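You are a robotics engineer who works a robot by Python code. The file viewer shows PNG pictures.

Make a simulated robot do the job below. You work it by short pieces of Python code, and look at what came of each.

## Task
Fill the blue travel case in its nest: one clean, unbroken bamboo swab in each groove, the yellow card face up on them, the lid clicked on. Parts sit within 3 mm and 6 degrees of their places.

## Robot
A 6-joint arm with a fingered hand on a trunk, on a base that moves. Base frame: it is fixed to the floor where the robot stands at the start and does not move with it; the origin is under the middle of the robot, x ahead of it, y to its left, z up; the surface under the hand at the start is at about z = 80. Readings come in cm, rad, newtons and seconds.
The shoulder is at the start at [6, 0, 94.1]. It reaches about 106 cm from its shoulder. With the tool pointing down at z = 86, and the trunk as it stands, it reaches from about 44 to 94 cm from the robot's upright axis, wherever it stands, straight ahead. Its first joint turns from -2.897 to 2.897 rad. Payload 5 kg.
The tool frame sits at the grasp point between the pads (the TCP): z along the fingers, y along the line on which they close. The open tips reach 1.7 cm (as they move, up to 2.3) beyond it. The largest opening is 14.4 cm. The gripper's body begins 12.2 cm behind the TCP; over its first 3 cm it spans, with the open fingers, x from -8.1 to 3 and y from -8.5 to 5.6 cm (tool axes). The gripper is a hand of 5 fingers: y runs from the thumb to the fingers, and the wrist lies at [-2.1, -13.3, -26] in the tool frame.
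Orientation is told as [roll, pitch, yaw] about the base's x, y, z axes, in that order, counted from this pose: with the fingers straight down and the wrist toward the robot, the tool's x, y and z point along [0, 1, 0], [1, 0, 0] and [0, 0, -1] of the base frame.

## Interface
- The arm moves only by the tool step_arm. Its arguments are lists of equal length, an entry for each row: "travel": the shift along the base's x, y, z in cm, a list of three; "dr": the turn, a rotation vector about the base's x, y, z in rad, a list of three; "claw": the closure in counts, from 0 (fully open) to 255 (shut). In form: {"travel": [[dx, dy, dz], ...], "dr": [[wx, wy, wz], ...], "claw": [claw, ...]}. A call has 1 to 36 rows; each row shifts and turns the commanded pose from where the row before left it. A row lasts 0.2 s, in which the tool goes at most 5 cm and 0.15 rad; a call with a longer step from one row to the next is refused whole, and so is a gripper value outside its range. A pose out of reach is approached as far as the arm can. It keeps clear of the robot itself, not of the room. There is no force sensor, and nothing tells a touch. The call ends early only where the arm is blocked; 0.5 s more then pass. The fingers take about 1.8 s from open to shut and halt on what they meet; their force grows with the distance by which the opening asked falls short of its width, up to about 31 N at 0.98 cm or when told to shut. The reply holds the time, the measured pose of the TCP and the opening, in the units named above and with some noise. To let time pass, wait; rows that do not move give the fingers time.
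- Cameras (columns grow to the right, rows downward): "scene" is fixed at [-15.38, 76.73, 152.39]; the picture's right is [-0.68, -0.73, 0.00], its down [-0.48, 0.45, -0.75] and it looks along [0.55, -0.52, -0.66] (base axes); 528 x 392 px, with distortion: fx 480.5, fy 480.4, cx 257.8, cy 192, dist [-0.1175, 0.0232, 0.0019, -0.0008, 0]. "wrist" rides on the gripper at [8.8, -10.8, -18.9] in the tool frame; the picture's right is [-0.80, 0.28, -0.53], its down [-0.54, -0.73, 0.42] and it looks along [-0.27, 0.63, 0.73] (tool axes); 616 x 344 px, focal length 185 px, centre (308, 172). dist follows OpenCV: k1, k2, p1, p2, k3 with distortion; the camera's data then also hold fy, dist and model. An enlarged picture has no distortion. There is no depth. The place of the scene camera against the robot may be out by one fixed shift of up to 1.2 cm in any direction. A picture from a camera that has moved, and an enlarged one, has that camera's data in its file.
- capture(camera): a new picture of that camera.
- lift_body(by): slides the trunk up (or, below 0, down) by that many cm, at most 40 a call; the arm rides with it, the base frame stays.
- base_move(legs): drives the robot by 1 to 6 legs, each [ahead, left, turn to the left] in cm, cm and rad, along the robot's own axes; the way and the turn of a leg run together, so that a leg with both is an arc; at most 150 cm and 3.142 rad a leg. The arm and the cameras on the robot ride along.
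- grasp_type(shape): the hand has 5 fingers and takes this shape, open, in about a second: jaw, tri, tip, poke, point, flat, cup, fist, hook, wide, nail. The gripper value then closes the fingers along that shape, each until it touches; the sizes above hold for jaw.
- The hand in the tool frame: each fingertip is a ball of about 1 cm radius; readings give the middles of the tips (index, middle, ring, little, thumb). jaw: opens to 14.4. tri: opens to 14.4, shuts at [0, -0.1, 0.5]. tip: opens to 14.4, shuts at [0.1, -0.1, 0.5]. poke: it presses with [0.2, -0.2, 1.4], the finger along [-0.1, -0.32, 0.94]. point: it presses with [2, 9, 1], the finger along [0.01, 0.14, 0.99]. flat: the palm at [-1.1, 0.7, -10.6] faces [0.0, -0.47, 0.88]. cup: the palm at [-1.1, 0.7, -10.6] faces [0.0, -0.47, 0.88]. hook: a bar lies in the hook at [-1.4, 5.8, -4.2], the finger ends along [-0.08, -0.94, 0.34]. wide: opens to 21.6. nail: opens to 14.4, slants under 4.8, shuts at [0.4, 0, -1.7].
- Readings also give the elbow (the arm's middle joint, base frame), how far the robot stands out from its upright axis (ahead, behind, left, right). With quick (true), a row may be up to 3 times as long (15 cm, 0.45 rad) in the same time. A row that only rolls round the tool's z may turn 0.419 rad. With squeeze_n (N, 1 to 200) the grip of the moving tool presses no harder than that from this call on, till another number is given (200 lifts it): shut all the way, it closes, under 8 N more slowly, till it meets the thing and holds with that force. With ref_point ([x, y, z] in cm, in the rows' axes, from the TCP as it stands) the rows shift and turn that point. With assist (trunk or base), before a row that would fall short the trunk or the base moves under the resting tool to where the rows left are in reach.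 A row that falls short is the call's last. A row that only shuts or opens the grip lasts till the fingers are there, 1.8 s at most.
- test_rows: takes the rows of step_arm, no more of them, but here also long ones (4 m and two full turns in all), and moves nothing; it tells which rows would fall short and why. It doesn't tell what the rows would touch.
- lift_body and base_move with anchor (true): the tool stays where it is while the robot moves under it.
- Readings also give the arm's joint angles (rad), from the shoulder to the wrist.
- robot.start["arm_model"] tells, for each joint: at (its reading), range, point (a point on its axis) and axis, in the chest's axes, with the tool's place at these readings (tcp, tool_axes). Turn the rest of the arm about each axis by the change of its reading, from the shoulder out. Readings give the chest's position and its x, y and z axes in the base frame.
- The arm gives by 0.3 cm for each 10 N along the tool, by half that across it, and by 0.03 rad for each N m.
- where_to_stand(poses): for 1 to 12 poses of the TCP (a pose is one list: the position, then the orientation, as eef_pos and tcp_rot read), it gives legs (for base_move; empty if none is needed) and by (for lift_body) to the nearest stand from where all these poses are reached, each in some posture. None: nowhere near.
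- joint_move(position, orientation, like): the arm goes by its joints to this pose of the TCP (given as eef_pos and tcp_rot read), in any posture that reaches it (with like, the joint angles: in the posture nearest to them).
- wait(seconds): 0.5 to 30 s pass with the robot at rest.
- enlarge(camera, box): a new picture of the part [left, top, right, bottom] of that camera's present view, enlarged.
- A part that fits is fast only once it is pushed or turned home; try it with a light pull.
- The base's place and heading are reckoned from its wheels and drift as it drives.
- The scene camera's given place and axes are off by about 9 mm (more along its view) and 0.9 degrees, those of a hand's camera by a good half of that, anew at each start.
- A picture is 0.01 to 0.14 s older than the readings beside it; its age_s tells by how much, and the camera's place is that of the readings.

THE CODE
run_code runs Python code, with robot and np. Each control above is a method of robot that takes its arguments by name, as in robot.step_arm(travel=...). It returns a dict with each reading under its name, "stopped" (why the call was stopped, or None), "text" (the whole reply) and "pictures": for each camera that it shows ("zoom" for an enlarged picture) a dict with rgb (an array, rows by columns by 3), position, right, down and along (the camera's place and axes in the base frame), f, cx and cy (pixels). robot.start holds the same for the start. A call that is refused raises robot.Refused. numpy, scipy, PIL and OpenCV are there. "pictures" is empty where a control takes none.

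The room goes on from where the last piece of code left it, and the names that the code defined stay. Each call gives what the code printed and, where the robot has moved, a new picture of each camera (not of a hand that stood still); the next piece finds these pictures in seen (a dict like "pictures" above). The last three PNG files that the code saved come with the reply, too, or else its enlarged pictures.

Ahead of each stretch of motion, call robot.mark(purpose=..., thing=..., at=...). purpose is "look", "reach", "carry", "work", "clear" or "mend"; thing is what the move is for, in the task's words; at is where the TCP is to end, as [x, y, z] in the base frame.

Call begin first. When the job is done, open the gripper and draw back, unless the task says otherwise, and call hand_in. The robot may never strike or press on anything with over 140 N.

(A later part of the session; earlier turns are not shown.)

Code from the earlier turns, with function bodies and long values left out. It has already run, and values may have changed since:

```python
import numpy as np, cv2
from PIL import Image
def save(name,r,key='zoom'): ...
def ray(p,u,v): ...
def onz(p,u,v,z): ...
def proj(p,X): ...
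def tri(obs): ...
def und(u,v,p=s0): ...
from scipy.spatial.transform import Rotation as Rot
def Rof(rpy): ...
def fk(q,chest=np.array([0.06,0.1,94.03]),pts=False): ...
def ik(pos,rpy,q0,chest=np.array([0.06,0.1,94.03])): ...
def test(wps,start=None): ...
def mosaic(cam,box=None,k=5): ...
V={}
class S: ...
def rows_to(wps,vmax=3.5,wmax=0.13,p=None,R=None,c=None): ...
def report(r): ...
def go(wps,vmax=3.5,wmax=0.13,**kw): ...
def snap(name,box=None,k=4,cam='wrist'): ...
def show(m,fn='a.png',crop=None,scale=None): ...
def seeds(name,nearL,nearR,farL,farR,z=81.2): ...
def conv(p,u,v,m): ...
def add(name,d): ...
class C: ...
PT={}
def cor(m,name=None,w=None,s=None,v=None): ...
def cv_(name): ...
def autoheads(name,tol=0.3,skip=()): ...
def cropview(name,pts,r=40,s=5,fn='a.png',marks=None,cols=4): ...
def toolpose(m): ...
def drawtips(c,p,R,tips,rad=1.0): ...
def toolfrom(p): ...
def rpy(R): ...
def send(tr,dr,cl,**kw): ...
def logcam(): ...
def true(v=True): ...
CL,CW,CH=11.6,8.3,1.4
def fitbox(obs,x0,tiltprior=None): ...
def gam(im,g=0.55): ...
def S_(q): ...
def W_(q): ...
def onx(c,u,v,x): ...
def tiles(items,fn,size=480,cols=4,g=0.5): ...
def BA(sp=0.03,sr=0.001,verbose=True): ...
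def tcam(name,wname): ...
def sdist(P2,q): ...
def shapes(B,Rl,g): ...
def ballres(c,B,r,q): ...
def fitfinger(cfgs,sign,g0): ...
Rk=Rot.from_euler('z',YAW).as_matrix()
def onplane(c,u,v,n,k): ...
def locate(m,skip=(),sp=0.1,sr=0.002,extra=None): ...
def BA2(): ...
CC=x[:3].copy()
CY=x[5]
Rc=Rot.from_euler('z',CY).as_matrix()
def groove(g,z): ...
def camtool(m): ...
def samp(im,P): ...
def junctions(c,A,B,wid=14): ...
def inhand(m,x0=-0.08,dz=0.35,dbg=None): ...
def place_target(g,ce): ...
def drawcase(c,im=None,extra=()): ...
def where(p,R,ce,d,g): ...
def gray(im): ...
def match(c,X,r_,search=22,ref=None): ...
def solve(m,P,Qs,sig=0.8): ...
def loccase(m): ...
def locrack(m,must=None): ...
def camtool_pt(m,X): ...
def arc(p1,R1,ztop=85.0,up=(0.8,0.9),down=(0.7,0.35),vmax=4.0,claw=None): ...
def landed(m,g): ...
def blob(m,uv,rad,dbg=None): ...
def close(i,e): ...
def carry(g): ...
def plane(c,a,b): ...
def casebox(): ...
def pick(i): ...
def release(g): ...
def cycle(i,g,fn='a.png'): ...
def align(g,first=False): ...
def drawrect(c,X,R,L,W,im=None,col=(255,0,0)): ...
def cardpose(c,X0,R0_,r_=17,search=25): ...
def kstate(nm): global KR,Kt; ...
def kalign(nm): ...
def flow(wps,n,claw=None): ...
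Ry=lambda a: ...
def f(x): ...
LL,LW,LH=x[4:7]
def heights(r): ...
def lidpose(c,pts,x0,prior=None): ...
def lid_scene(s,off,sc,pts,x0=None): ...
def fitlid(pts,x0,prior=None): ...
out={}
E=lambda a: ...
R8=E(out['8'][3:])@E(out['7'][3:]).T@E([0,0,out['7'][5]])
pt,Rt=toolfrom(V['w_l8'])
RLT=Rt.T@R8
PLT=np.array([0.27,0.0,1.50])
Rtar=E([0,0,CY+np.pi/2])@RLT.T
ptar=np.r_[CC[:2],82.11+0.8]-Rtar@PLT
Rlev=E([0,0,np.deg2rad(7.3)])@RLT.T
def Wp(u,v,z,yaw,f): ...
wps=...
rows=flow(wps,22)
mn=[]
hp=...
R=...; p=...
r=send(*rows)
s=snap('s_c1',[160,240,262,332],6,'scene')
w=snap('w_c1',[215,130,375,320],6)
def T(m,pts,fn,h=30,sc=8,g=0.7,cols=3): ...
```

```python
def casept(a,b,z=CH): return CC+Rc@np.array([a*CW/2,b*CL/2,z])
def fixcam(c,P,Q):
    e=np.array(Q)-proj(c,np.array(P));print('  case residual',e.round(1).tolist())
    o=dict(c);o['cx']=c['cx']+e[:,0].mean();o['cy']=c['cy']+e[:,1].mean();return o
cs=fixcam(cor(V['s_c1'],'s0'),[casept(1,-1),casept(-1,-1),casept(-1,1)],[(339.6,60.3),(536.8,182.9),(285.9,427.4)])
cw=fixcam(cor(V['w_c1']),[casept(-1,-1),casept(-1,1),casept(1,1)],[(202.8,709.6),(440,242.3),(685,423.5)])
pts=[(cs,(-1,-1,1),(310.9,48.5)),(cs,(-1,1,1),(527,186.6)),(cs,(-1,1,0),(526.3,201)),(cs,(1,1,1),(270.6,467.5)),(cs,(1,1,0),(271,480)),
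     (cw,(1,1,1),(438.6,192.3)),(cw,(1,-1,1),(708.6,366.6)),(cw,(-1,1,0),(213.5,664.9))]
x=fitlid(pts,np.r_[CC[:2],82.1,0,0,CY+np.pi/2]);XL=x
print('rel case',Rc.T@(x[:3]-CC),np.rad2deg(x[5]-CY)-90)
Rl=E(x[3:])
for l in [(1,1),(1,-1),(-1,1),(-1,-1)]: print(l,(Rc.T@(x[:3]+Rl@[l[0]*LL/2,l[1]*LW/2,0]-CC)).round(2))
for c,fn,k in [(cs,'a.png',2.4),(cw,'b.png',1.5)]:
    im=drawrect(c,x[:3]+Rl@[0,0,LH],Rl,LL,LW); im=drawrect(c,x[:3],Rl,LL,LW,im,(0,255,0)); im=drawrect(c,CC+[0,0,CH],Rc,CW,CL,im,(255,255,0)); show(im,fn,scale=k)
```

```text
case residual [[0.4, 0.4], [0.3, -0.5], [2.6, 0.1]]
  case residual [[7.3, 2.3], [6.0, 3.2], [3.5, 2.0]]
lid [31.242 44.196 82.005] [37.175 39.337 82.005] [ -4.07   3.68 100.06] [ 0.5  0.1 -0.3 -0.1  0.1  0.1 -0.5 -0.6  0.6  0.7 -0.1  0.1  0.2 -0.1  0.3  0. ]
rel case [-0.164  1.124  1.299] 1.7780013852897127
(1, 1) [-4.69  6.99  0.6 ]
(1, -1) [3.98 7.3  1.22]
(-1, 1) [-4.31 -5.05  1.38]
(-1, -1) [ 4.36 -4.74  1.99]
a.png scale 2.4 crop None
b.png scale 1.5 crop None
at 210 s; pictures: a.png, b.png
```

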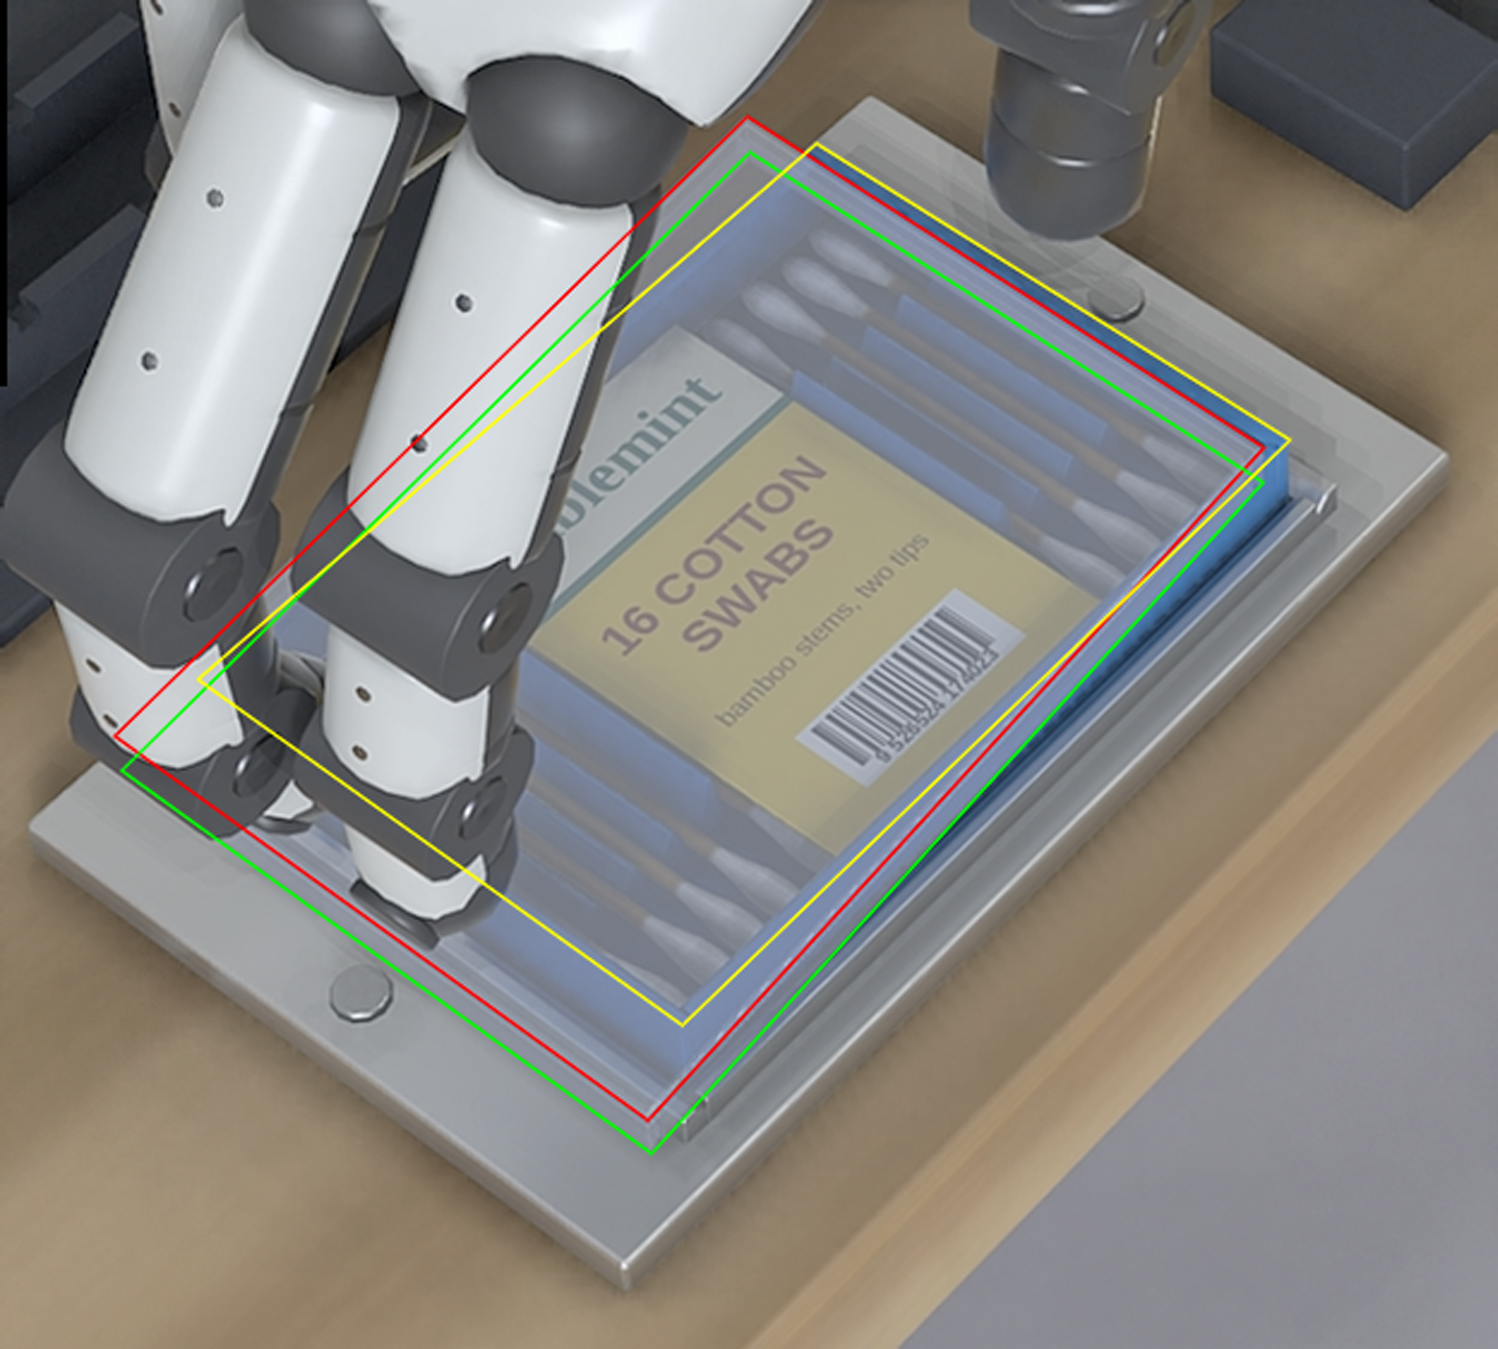

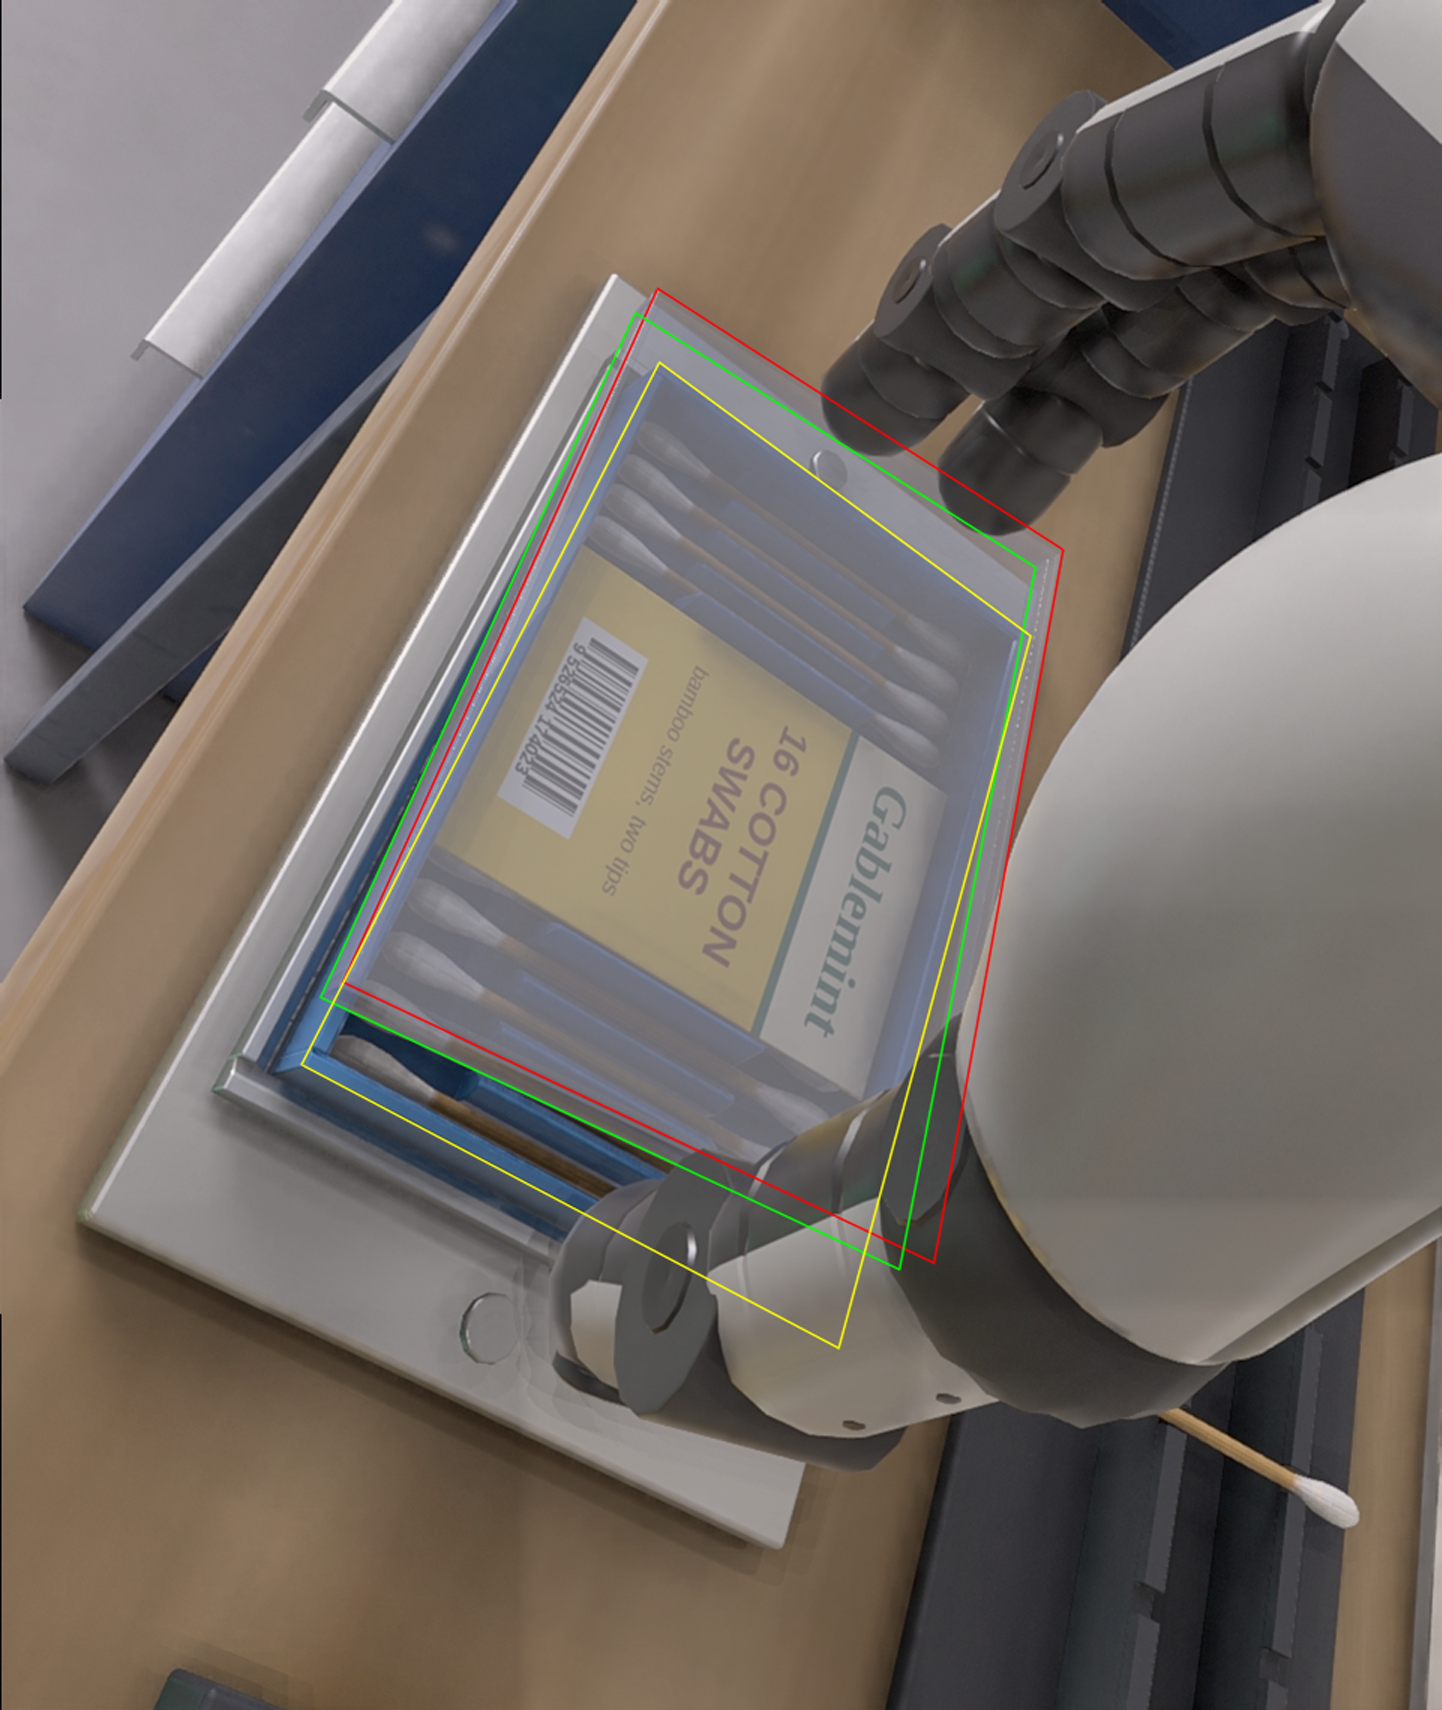

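```python
Rl=E(XL[3:]);Rg=Rl@Rof([0,0.012,0]);pg=XL[:3]+Rl@[-0.05,0,1.24]
for t in [[1.25,6.98,0.6],[-1.22,6.98,0.53],[0,-6.88,0.48]]: print((Rc.T@(pg+Rg@t-CC)).round(2))
pc_=pg-np.array([-0.05,0.15,0.0]);print(pc_,rpy(Rg))
robot.mark(purpose='mend',thing='lid',at=pc_.tolist())
Rm=Rot.from_rotvec(0.5*Rot.from_matrix(Rg@S.R.T).as_rotvec()).as_matrix()@S.R
r=go([(S.p+(pc_-S.p)*[0.5,0.5,0],Rm,30),(np.r_[pc_[:2],84.25],Rg,12),(np.r_[pc_[:2],83.7],Rg,12),(pc_,Rg,12)])
R=Rof(r['tcp_rot'])
for t in np.array(r['fingertips'])[[0,1,4]]: print((Rc.T@(r['eef_pos']+R@t-CC)).round(2))
s=snap('s_c2',[160,240,262,332],6,'scene'); show(s,'a.png',scale=2.2)
w=snap('w_c2',[215,130,375,320],6); show(w,'b.png',scale=1.3)
```

```text
[-1.66  8.02  1.32]
[0.79 8.11 1.56]
[-0.01 -5.74  2.58]
[31.2   44.06  83.243] [-0.071  0.076  1.746]
t 211.3 pos [31.3, 44.13, 83.32] rot [-0.071, 0.077, 1.745] w 13.5 cmd [31.2   44.06  83.243] stopped None
[-1.43  8.54  1.36]
[0.92 8.83 1.56]
[ 0.19 -6.98  2.89]
a.png scale 2.2 crop None
b.png scale 1.3 crop None
at 211 s; pictures: scene, wrist, a.png, b.png
```

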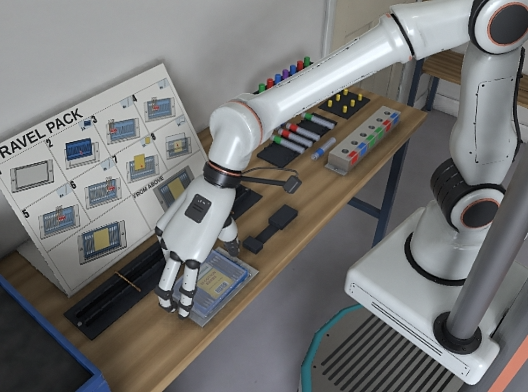

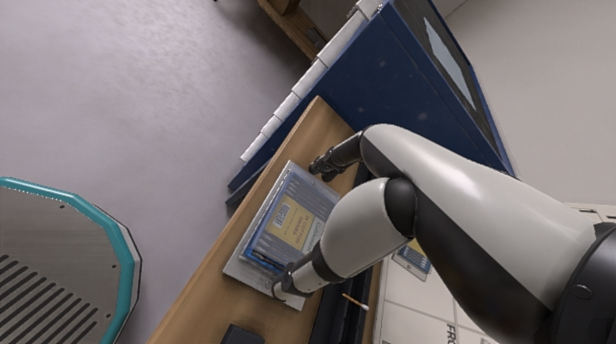

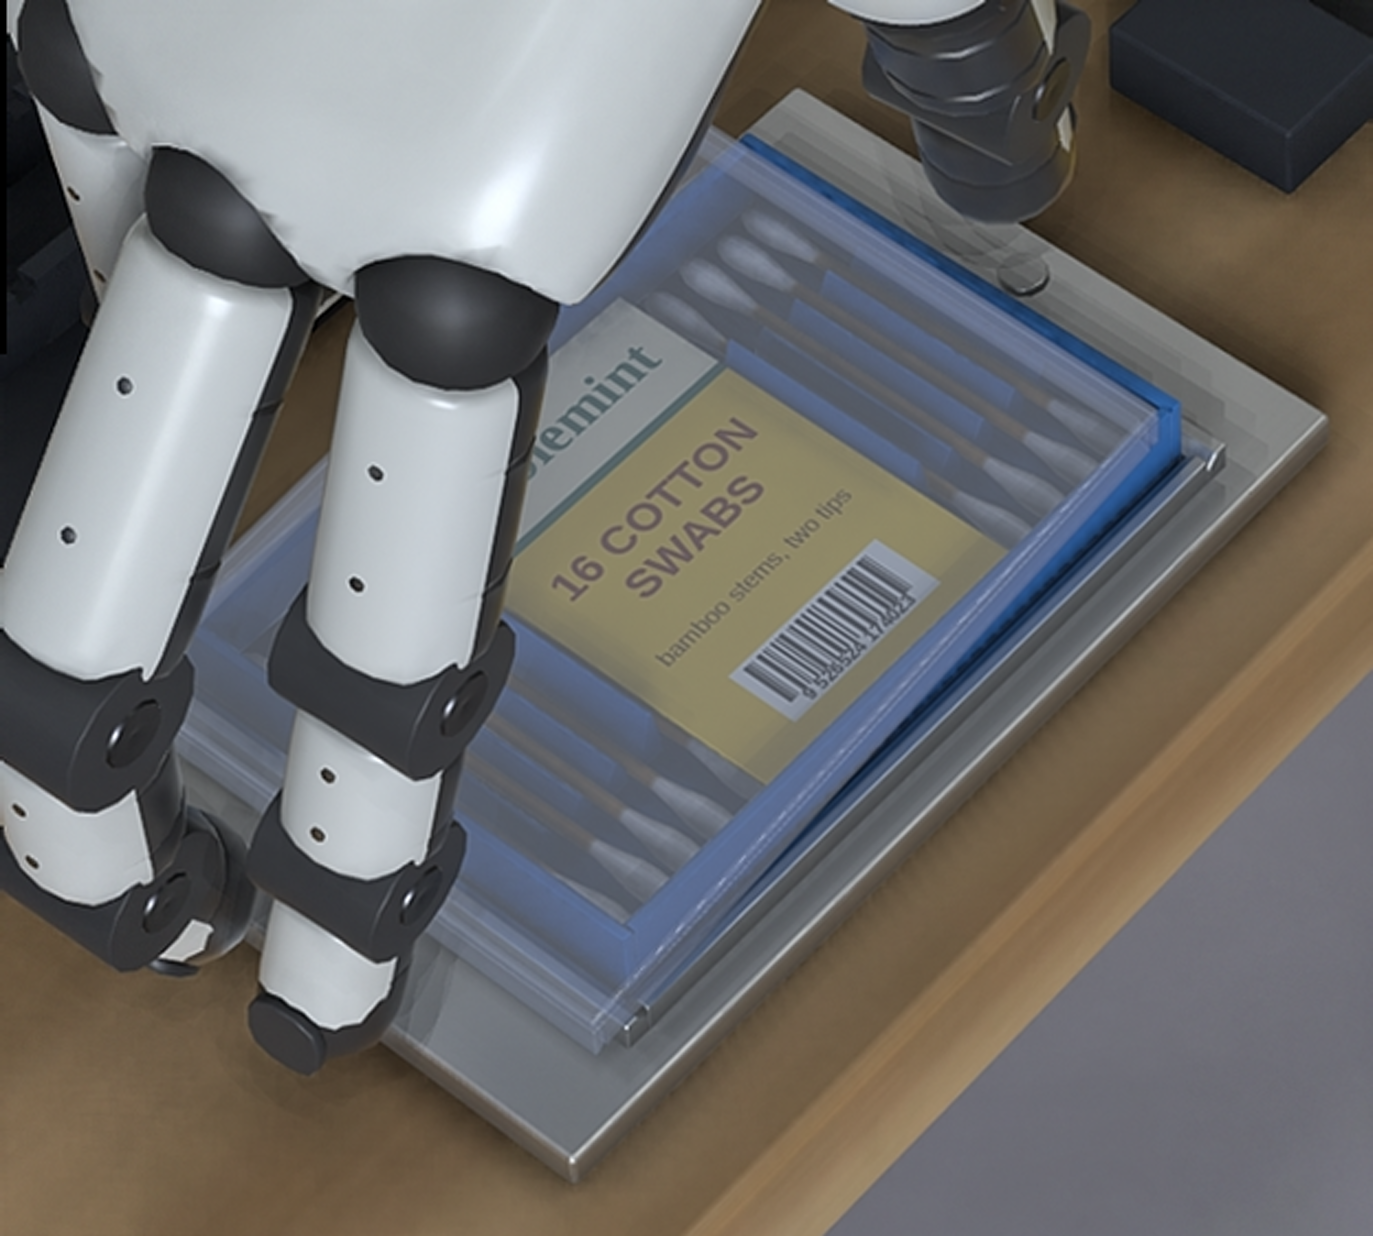

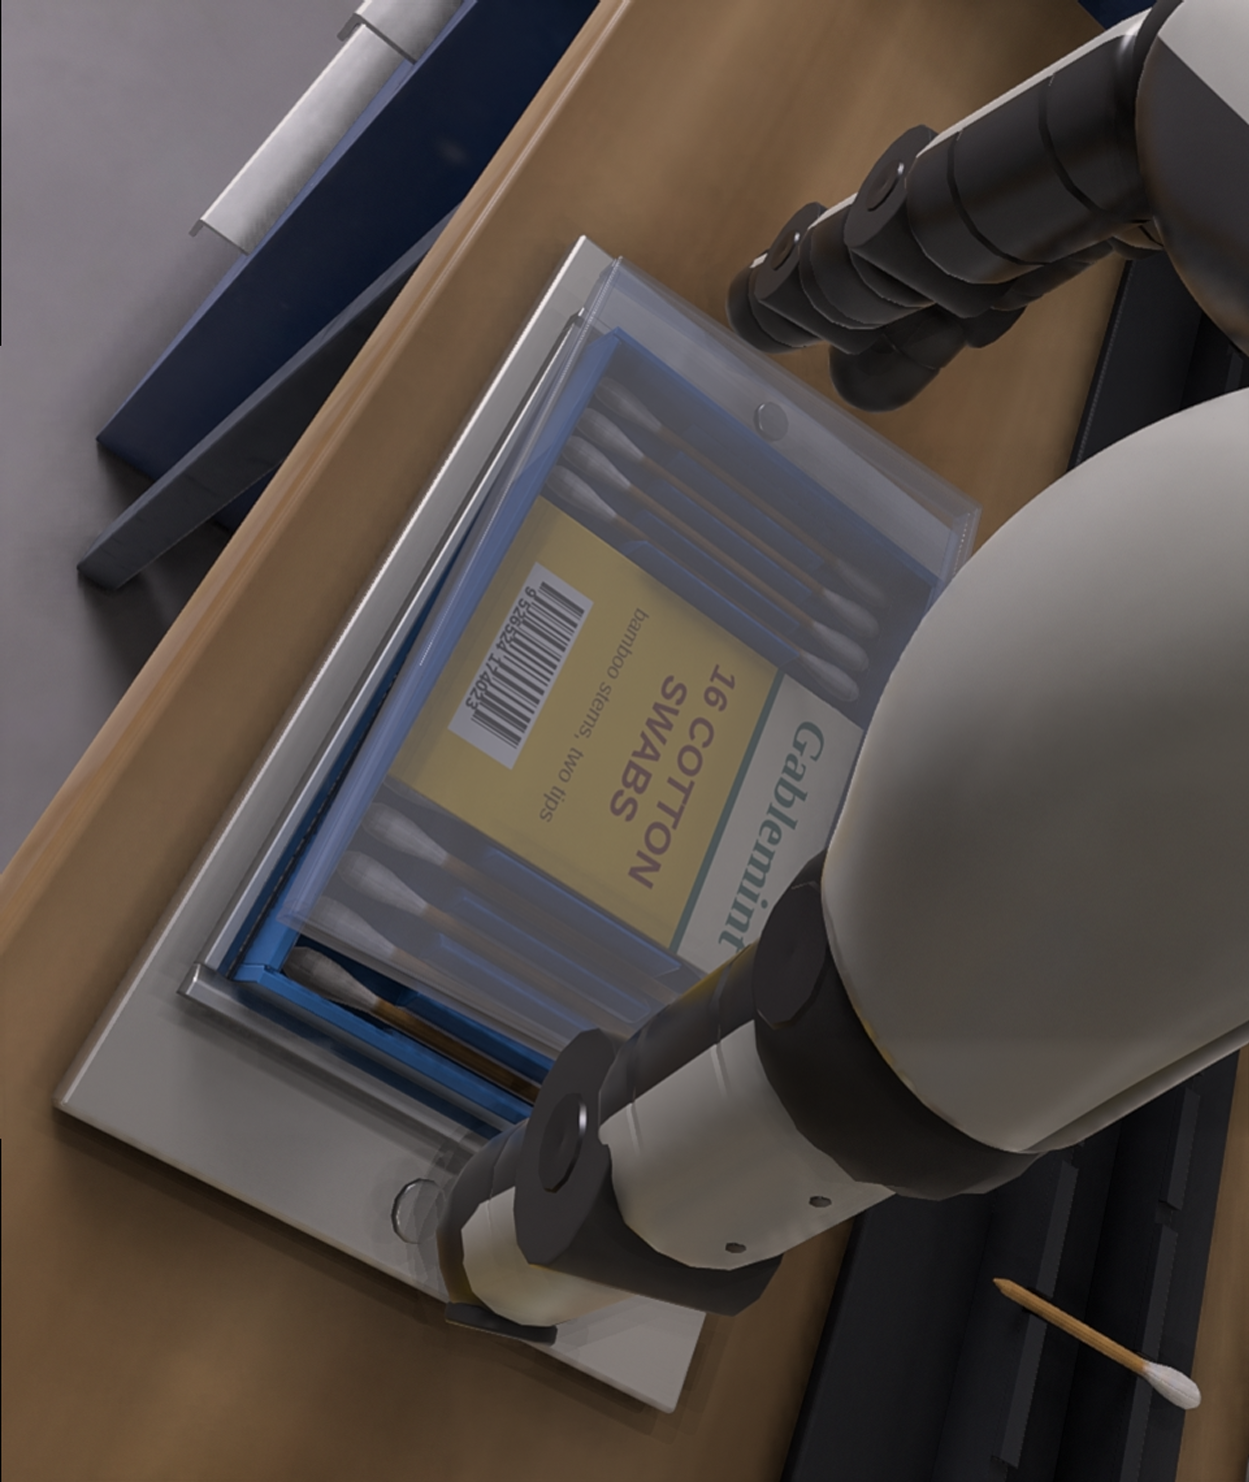

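```python
r=send([[0,0,-0.1],[0,0,0],[0,0,0]],[[0,0,0]]*3,[30,54,54],squeeze_n=4)
def tipscase(r):
    R=Rof(r['tcp_rot'])
    print('  tips in case frame',[(Rc.T@(r['eef_pos']+R@t-CC)).round(2).tolist() for t in np.array(r['fingertips'])[[0,1,4]]])
tipscase(r)
s=snap('s_c3',[160,240,262,332],6,'scene'); show(s,'a.png',scale=2.2)
w=snap('w_c3',[215,130,375,320],6); show(w,'b.png',scale=1.3)
```

```text
t 212.6 pos [31.2, 44.19, 83.13] rot [-0.071, 0.076, 1.744] w 12.1 cmd [31.2   44.06  83.143] stopped None
  tips in case frame [[-1.6, 7.8, 1.2], [0.95, 7.94, 1.36], [0.12, -6.06, 2.49]]
a.png scale 2.2 crop None
b.png scale 1.3 crop None
at 213 s; pictures: scene, wrist, a.png, b.png
```

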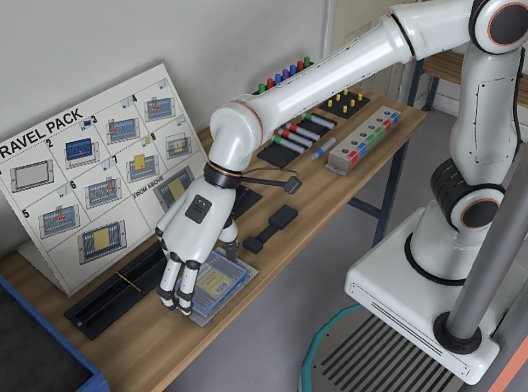

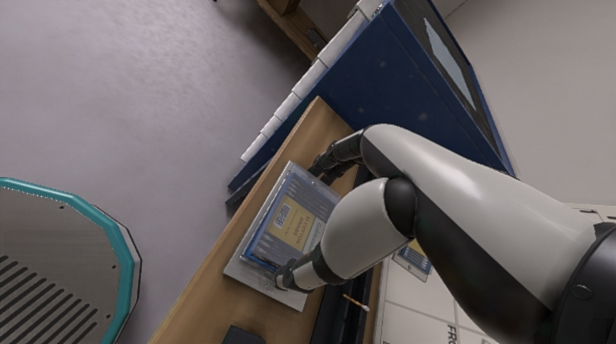

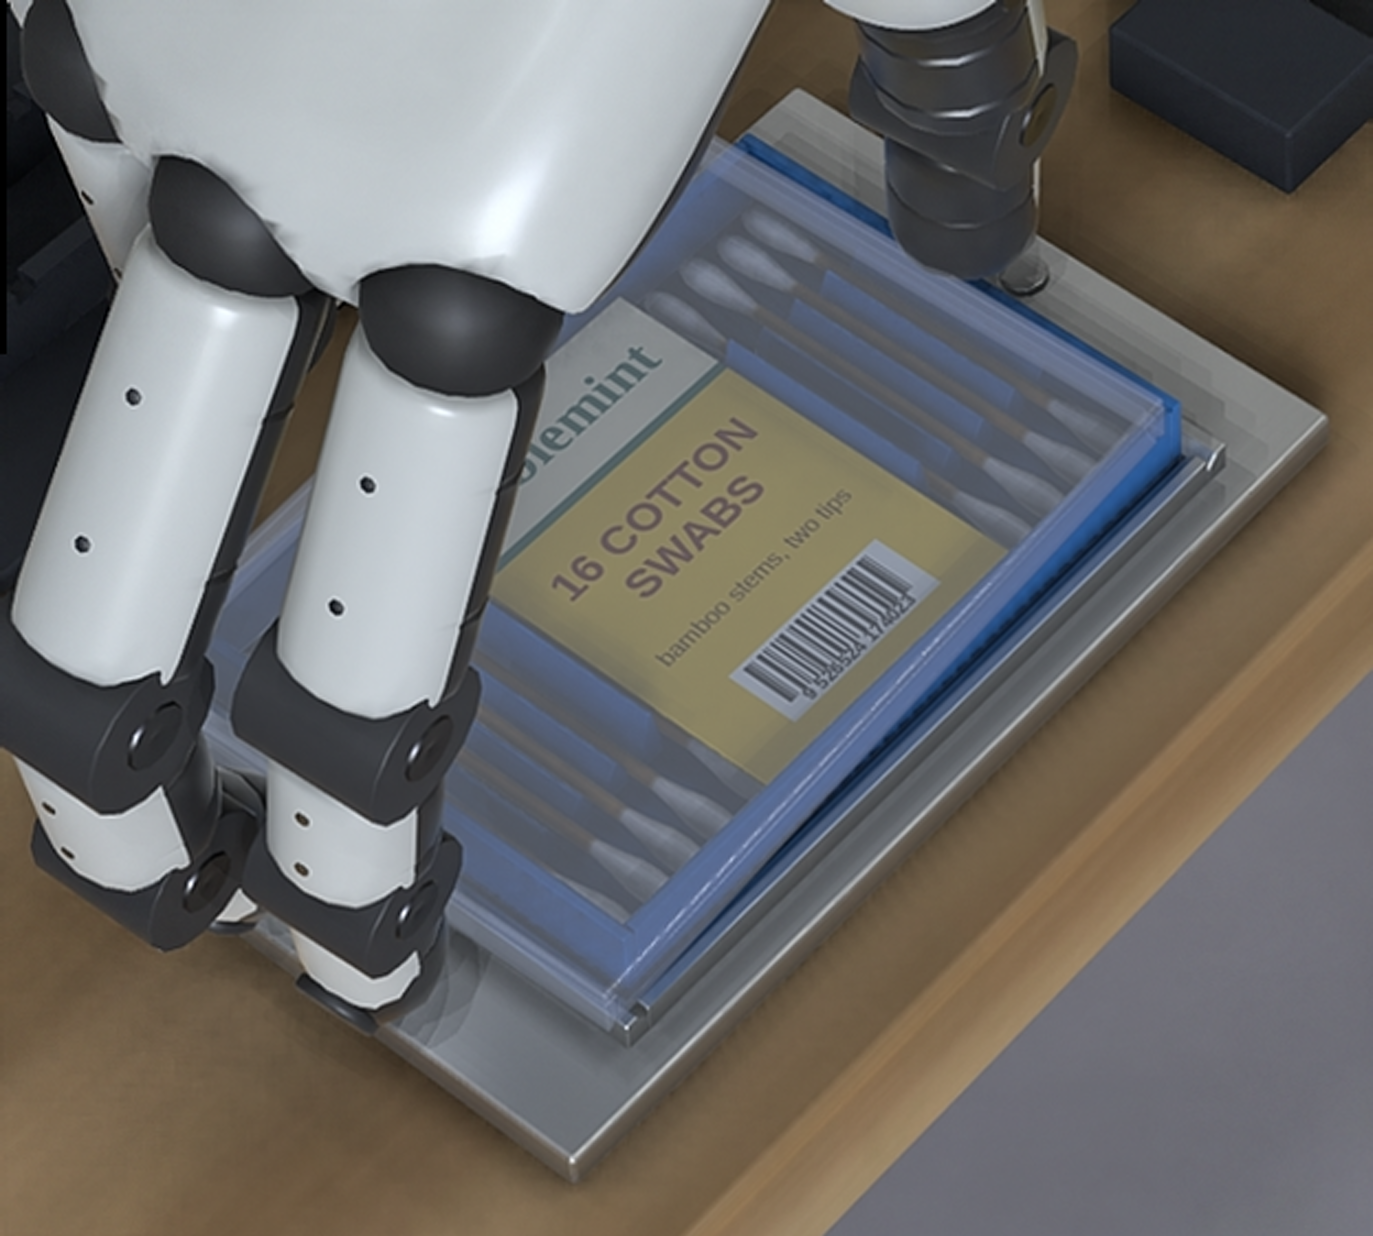

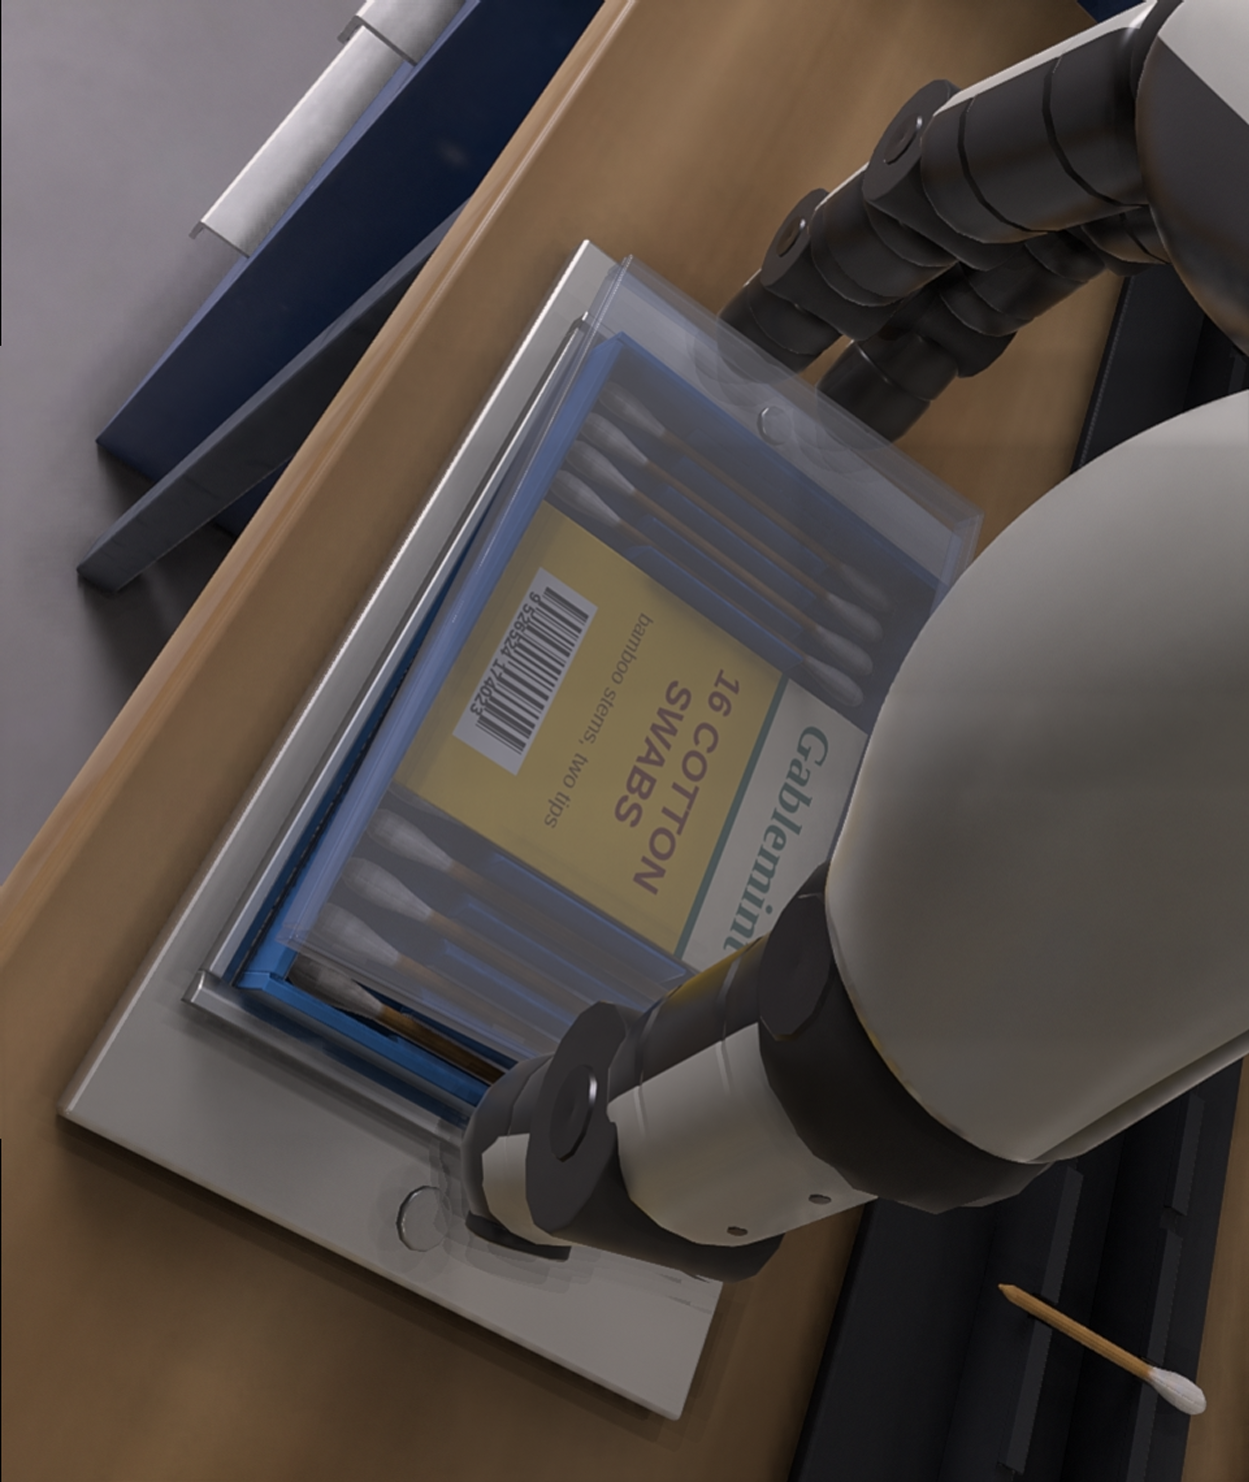

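```python
s=snap('s_c3',[160,240,262,332],6,'scene'); w=snap('w_c3',[215,130,375,320],6)
def lp(x,l): return x[:3]+E(x[3:])@(np.array(l)*[LL/2,LW/2,LH])
def T2(c,Xs,fn,h=20,sc=12,g=0.7):
    im=np.pad(gam(c['rgb'],g),((h,h),(h,h),(0,0)));ts=[]
    for nm,X in Xs:
        q=proj(c,X)[0];x,y=int(round(q[0])),int(round(q[1]));t=im[y:y+2*h,x:x+2*h].astype(float)
        lo,hi=np.percentile(t,[1,99]);t=np.clip((t-lo)/(hi-lo)*230+12,0,255).astype(np.uint8)
        t=cv2.resize(t,None,fx=sc,fy=sc,interpolation=cv2.INTER_CUBIC).copy()
        cv2.circle(t,(int((q[0]-x+h)*sc),int((q[1]-y+h)*sc)),2,(255,0,0),-1)
        cv2.putText(t,f'{nm} {x-h},{y-h}',(8,22),0,0.6,(255,255,0),1);ts.append(t)
    while len(ts)%3: ts.append(np.zeros_like(ts[0]))
    Image.fromarray(np.vstack([np.hstack(ts[i:i+3]) for i in range(0,len(ts),3)])).save(fn)
    return [(int(round(proj(c,X)[0][0]))-h,int(round(proj(c,X)[0][1]))-h) for _,X in Xs]
def pk(org,i,px,sc=12,h=20):
    n=2*h*sc;return np.array(org[i])+np.array([px[0]-n*(i%3),px[1]-n*(i//3)])/sc
x0=XL.copy();x0[:3]+=Rc@[0,-0.25,0.08]
cs=cor(s,'s0');cw=cor(w)
os_=T2(cs,[('L-1,1t',lp(x0,(-1,1,.7))),('L1,1t',lp(x0,(1,1,.6))),('L-1,-1t',lp(x0,(-1,-1,1))),('C1,-1',casept(1,-1)),('C-1,-1',casept(-1,-1)),('C-1,1',casept(-1,1))],'a.png')
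ow_=T2(cw,[('L1,1t',lp(x0,(1,1,1))),('L1,-1t',lp(x0,(1,-1,1))),('L-1,1b',lp(x0,(-1,1,0))),('C-1,-1',casept(-1,-1)),('C-1,1',casept(-1,1)),('C1,1',casept(1,1))],'b.png')
```

```text
at 213 s; pictures: a.png, b.png
```

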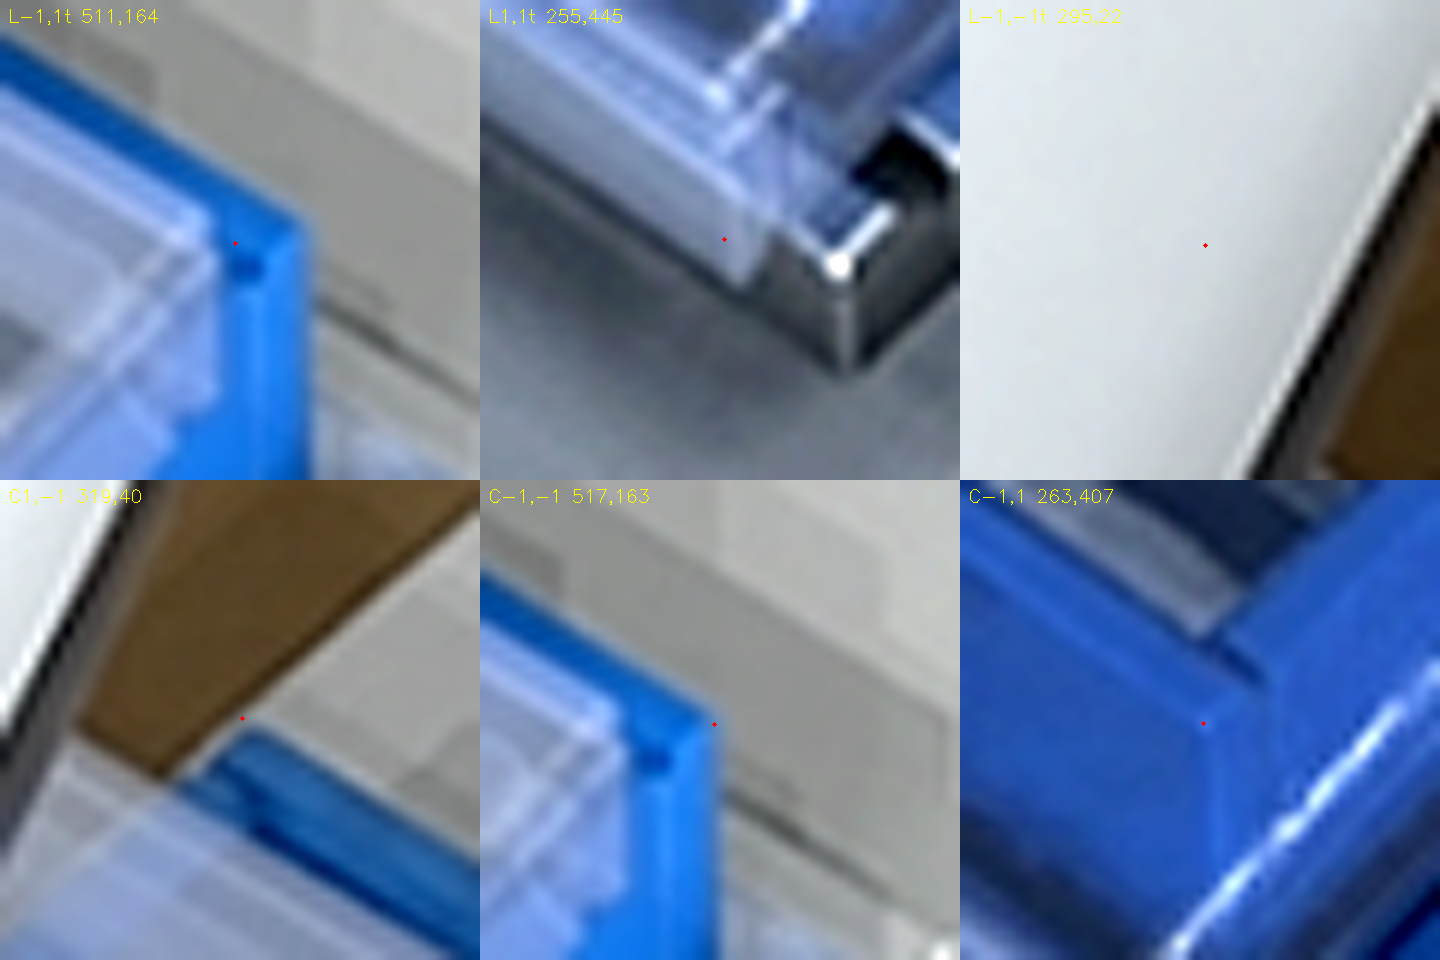

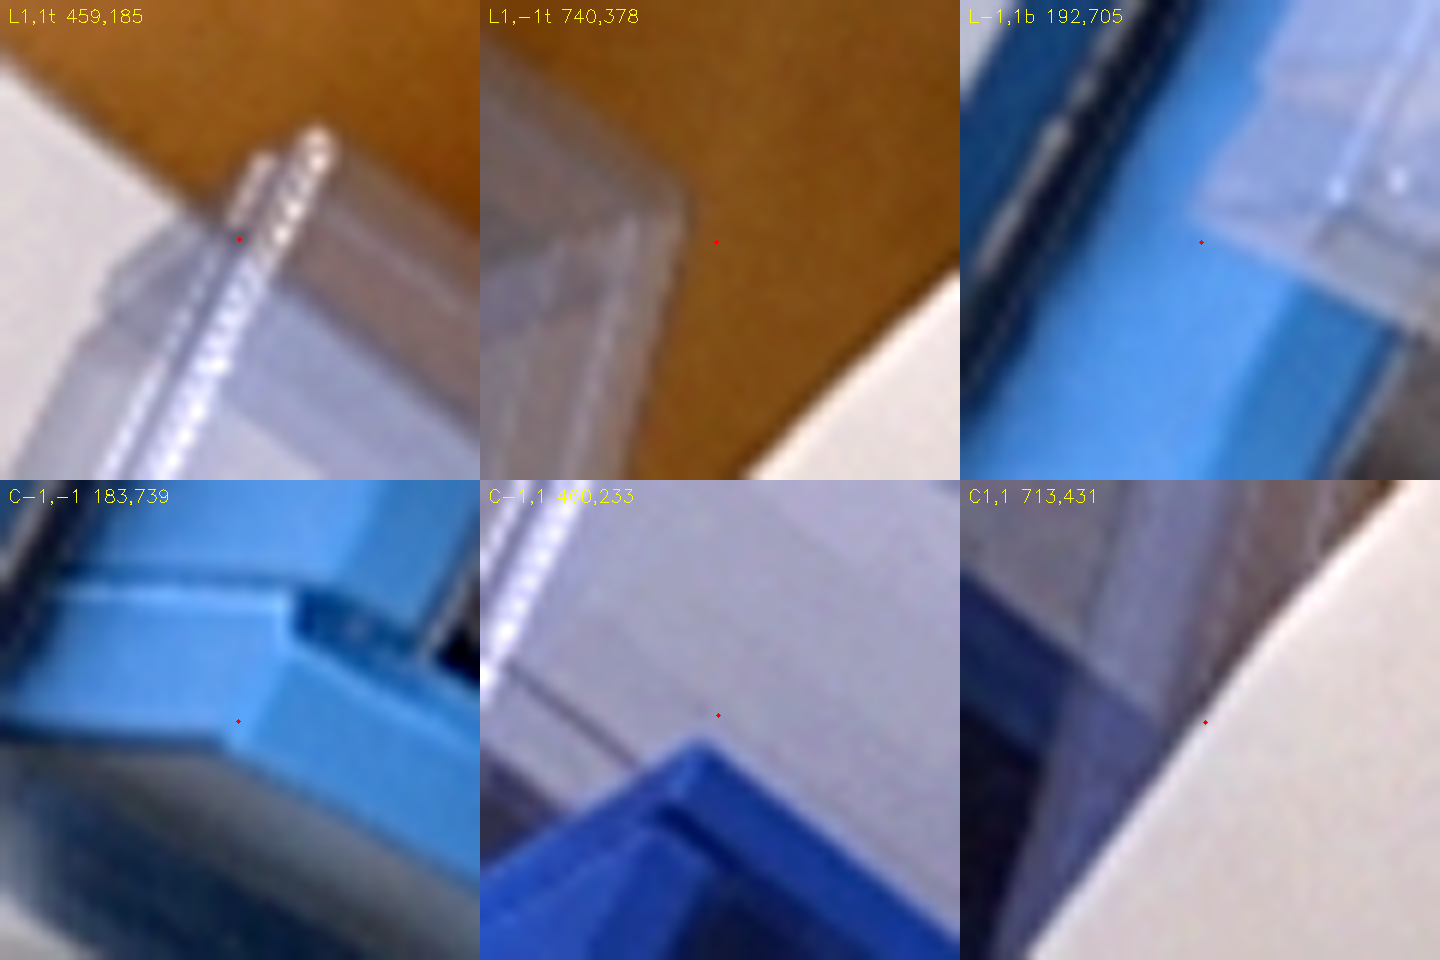

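```python
def report(x):
    print('rel case',(Rc.T@(x[:3]-CC)).round(3),'roll,pitch,yaw',np.rad2deg([x[3],x[4],x[5]-CY-np.pi/2]).round(2))
    for l in [(1,1),(1,-1),(-1,1),(-1,-1)]: print('  ',l,(Rc.T@(lp(x,(*l,0))-CC)).round(2))
def overlay(x,cs,cw):
    Rl=E(x[3:])
    for c,fn,k in [(cs,'a.png',2.4),(cw,'b.png',1.5)]:
        im=drawrect(c,x[:3]+Rl@[0,0,LH],Rl,LL,LW); im=drawrect(c,x[:3],Rl,LL,LW,im,(0,255,0)); im=drawrect(c,CC+[0,0,CH],Rc,CW,CL,im,(255,255,0)); show(im,fn,scale=k)
cs=fixcam(cor(s,'s0'),[casept(1,-1),casept(-1,-1),casept(-1,1)],[pk(os_,3,(246,722)),pk(os_,4,(718,715)),pk(os_,5,(1222,728))])
cw=fixcam(cor(w),[casept(-1,-1),casept(-1,1),casept(1,1)],[pk(ow_,3,(228,748)),pk(ow_,4,(700,735)),pk(ow_,5,(1172,735))])
pts=[(cs,(-1,1,1),pk(os_,0,(222,218))),(cs,(-1,1,0),pk(os_,0,(222,400))),(cs,(1,1,1),pk(os_,1,(735,120))),(cs,(1,1,0),pk(os_,1,(738,292))),
     (cw,(1,1,1),pk(ow_,0,(315,122))),(cw,(1,1,0),pk(ow_,0,(98,300))),(cw,(1,-1,1),pk(ow_,1,(690,188))),(cw,(-1,1,0),pk(ow_,2,(1188,215)))]
XL=fitlid(pts,x0);report(XL);overlay(XL,cs,cw)
```

```text
case residual [[0.3, 0.3], [0.3, -0.8], [1.5, 0.4]]
  case residual [[-0.9, 2.2], [-1.6, 1.6], [-2.8, 1.1]]
lid [31.208 44.056 82.05 ] [37.121 39.203 82.05 ] [ -1.52   1.34 100.69] [-0.  -0.3 -0.   0.4 -0.7 -0.9  0.7  0.2 -1.   0.7  0.1 -0.7  0.2  0.3  0.3 -0.4]
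rel case [-0.218  0.991  1.344] roll,pitch,yaw [-1.52  1.34  2.41]
   (1, 1) [-4.81  6.83  1.09]
   (1, -1) [3.87 7.2  1.32]
   (-1, 1) [-4.31 -5.22  1.37]
   (-1, -1) [ 4.38 -4.85  1.6 ]
a.png scale 2.4 crop None
b.png scale 1.5 crop None
at 213 s; pictures: a.png, b.png
```

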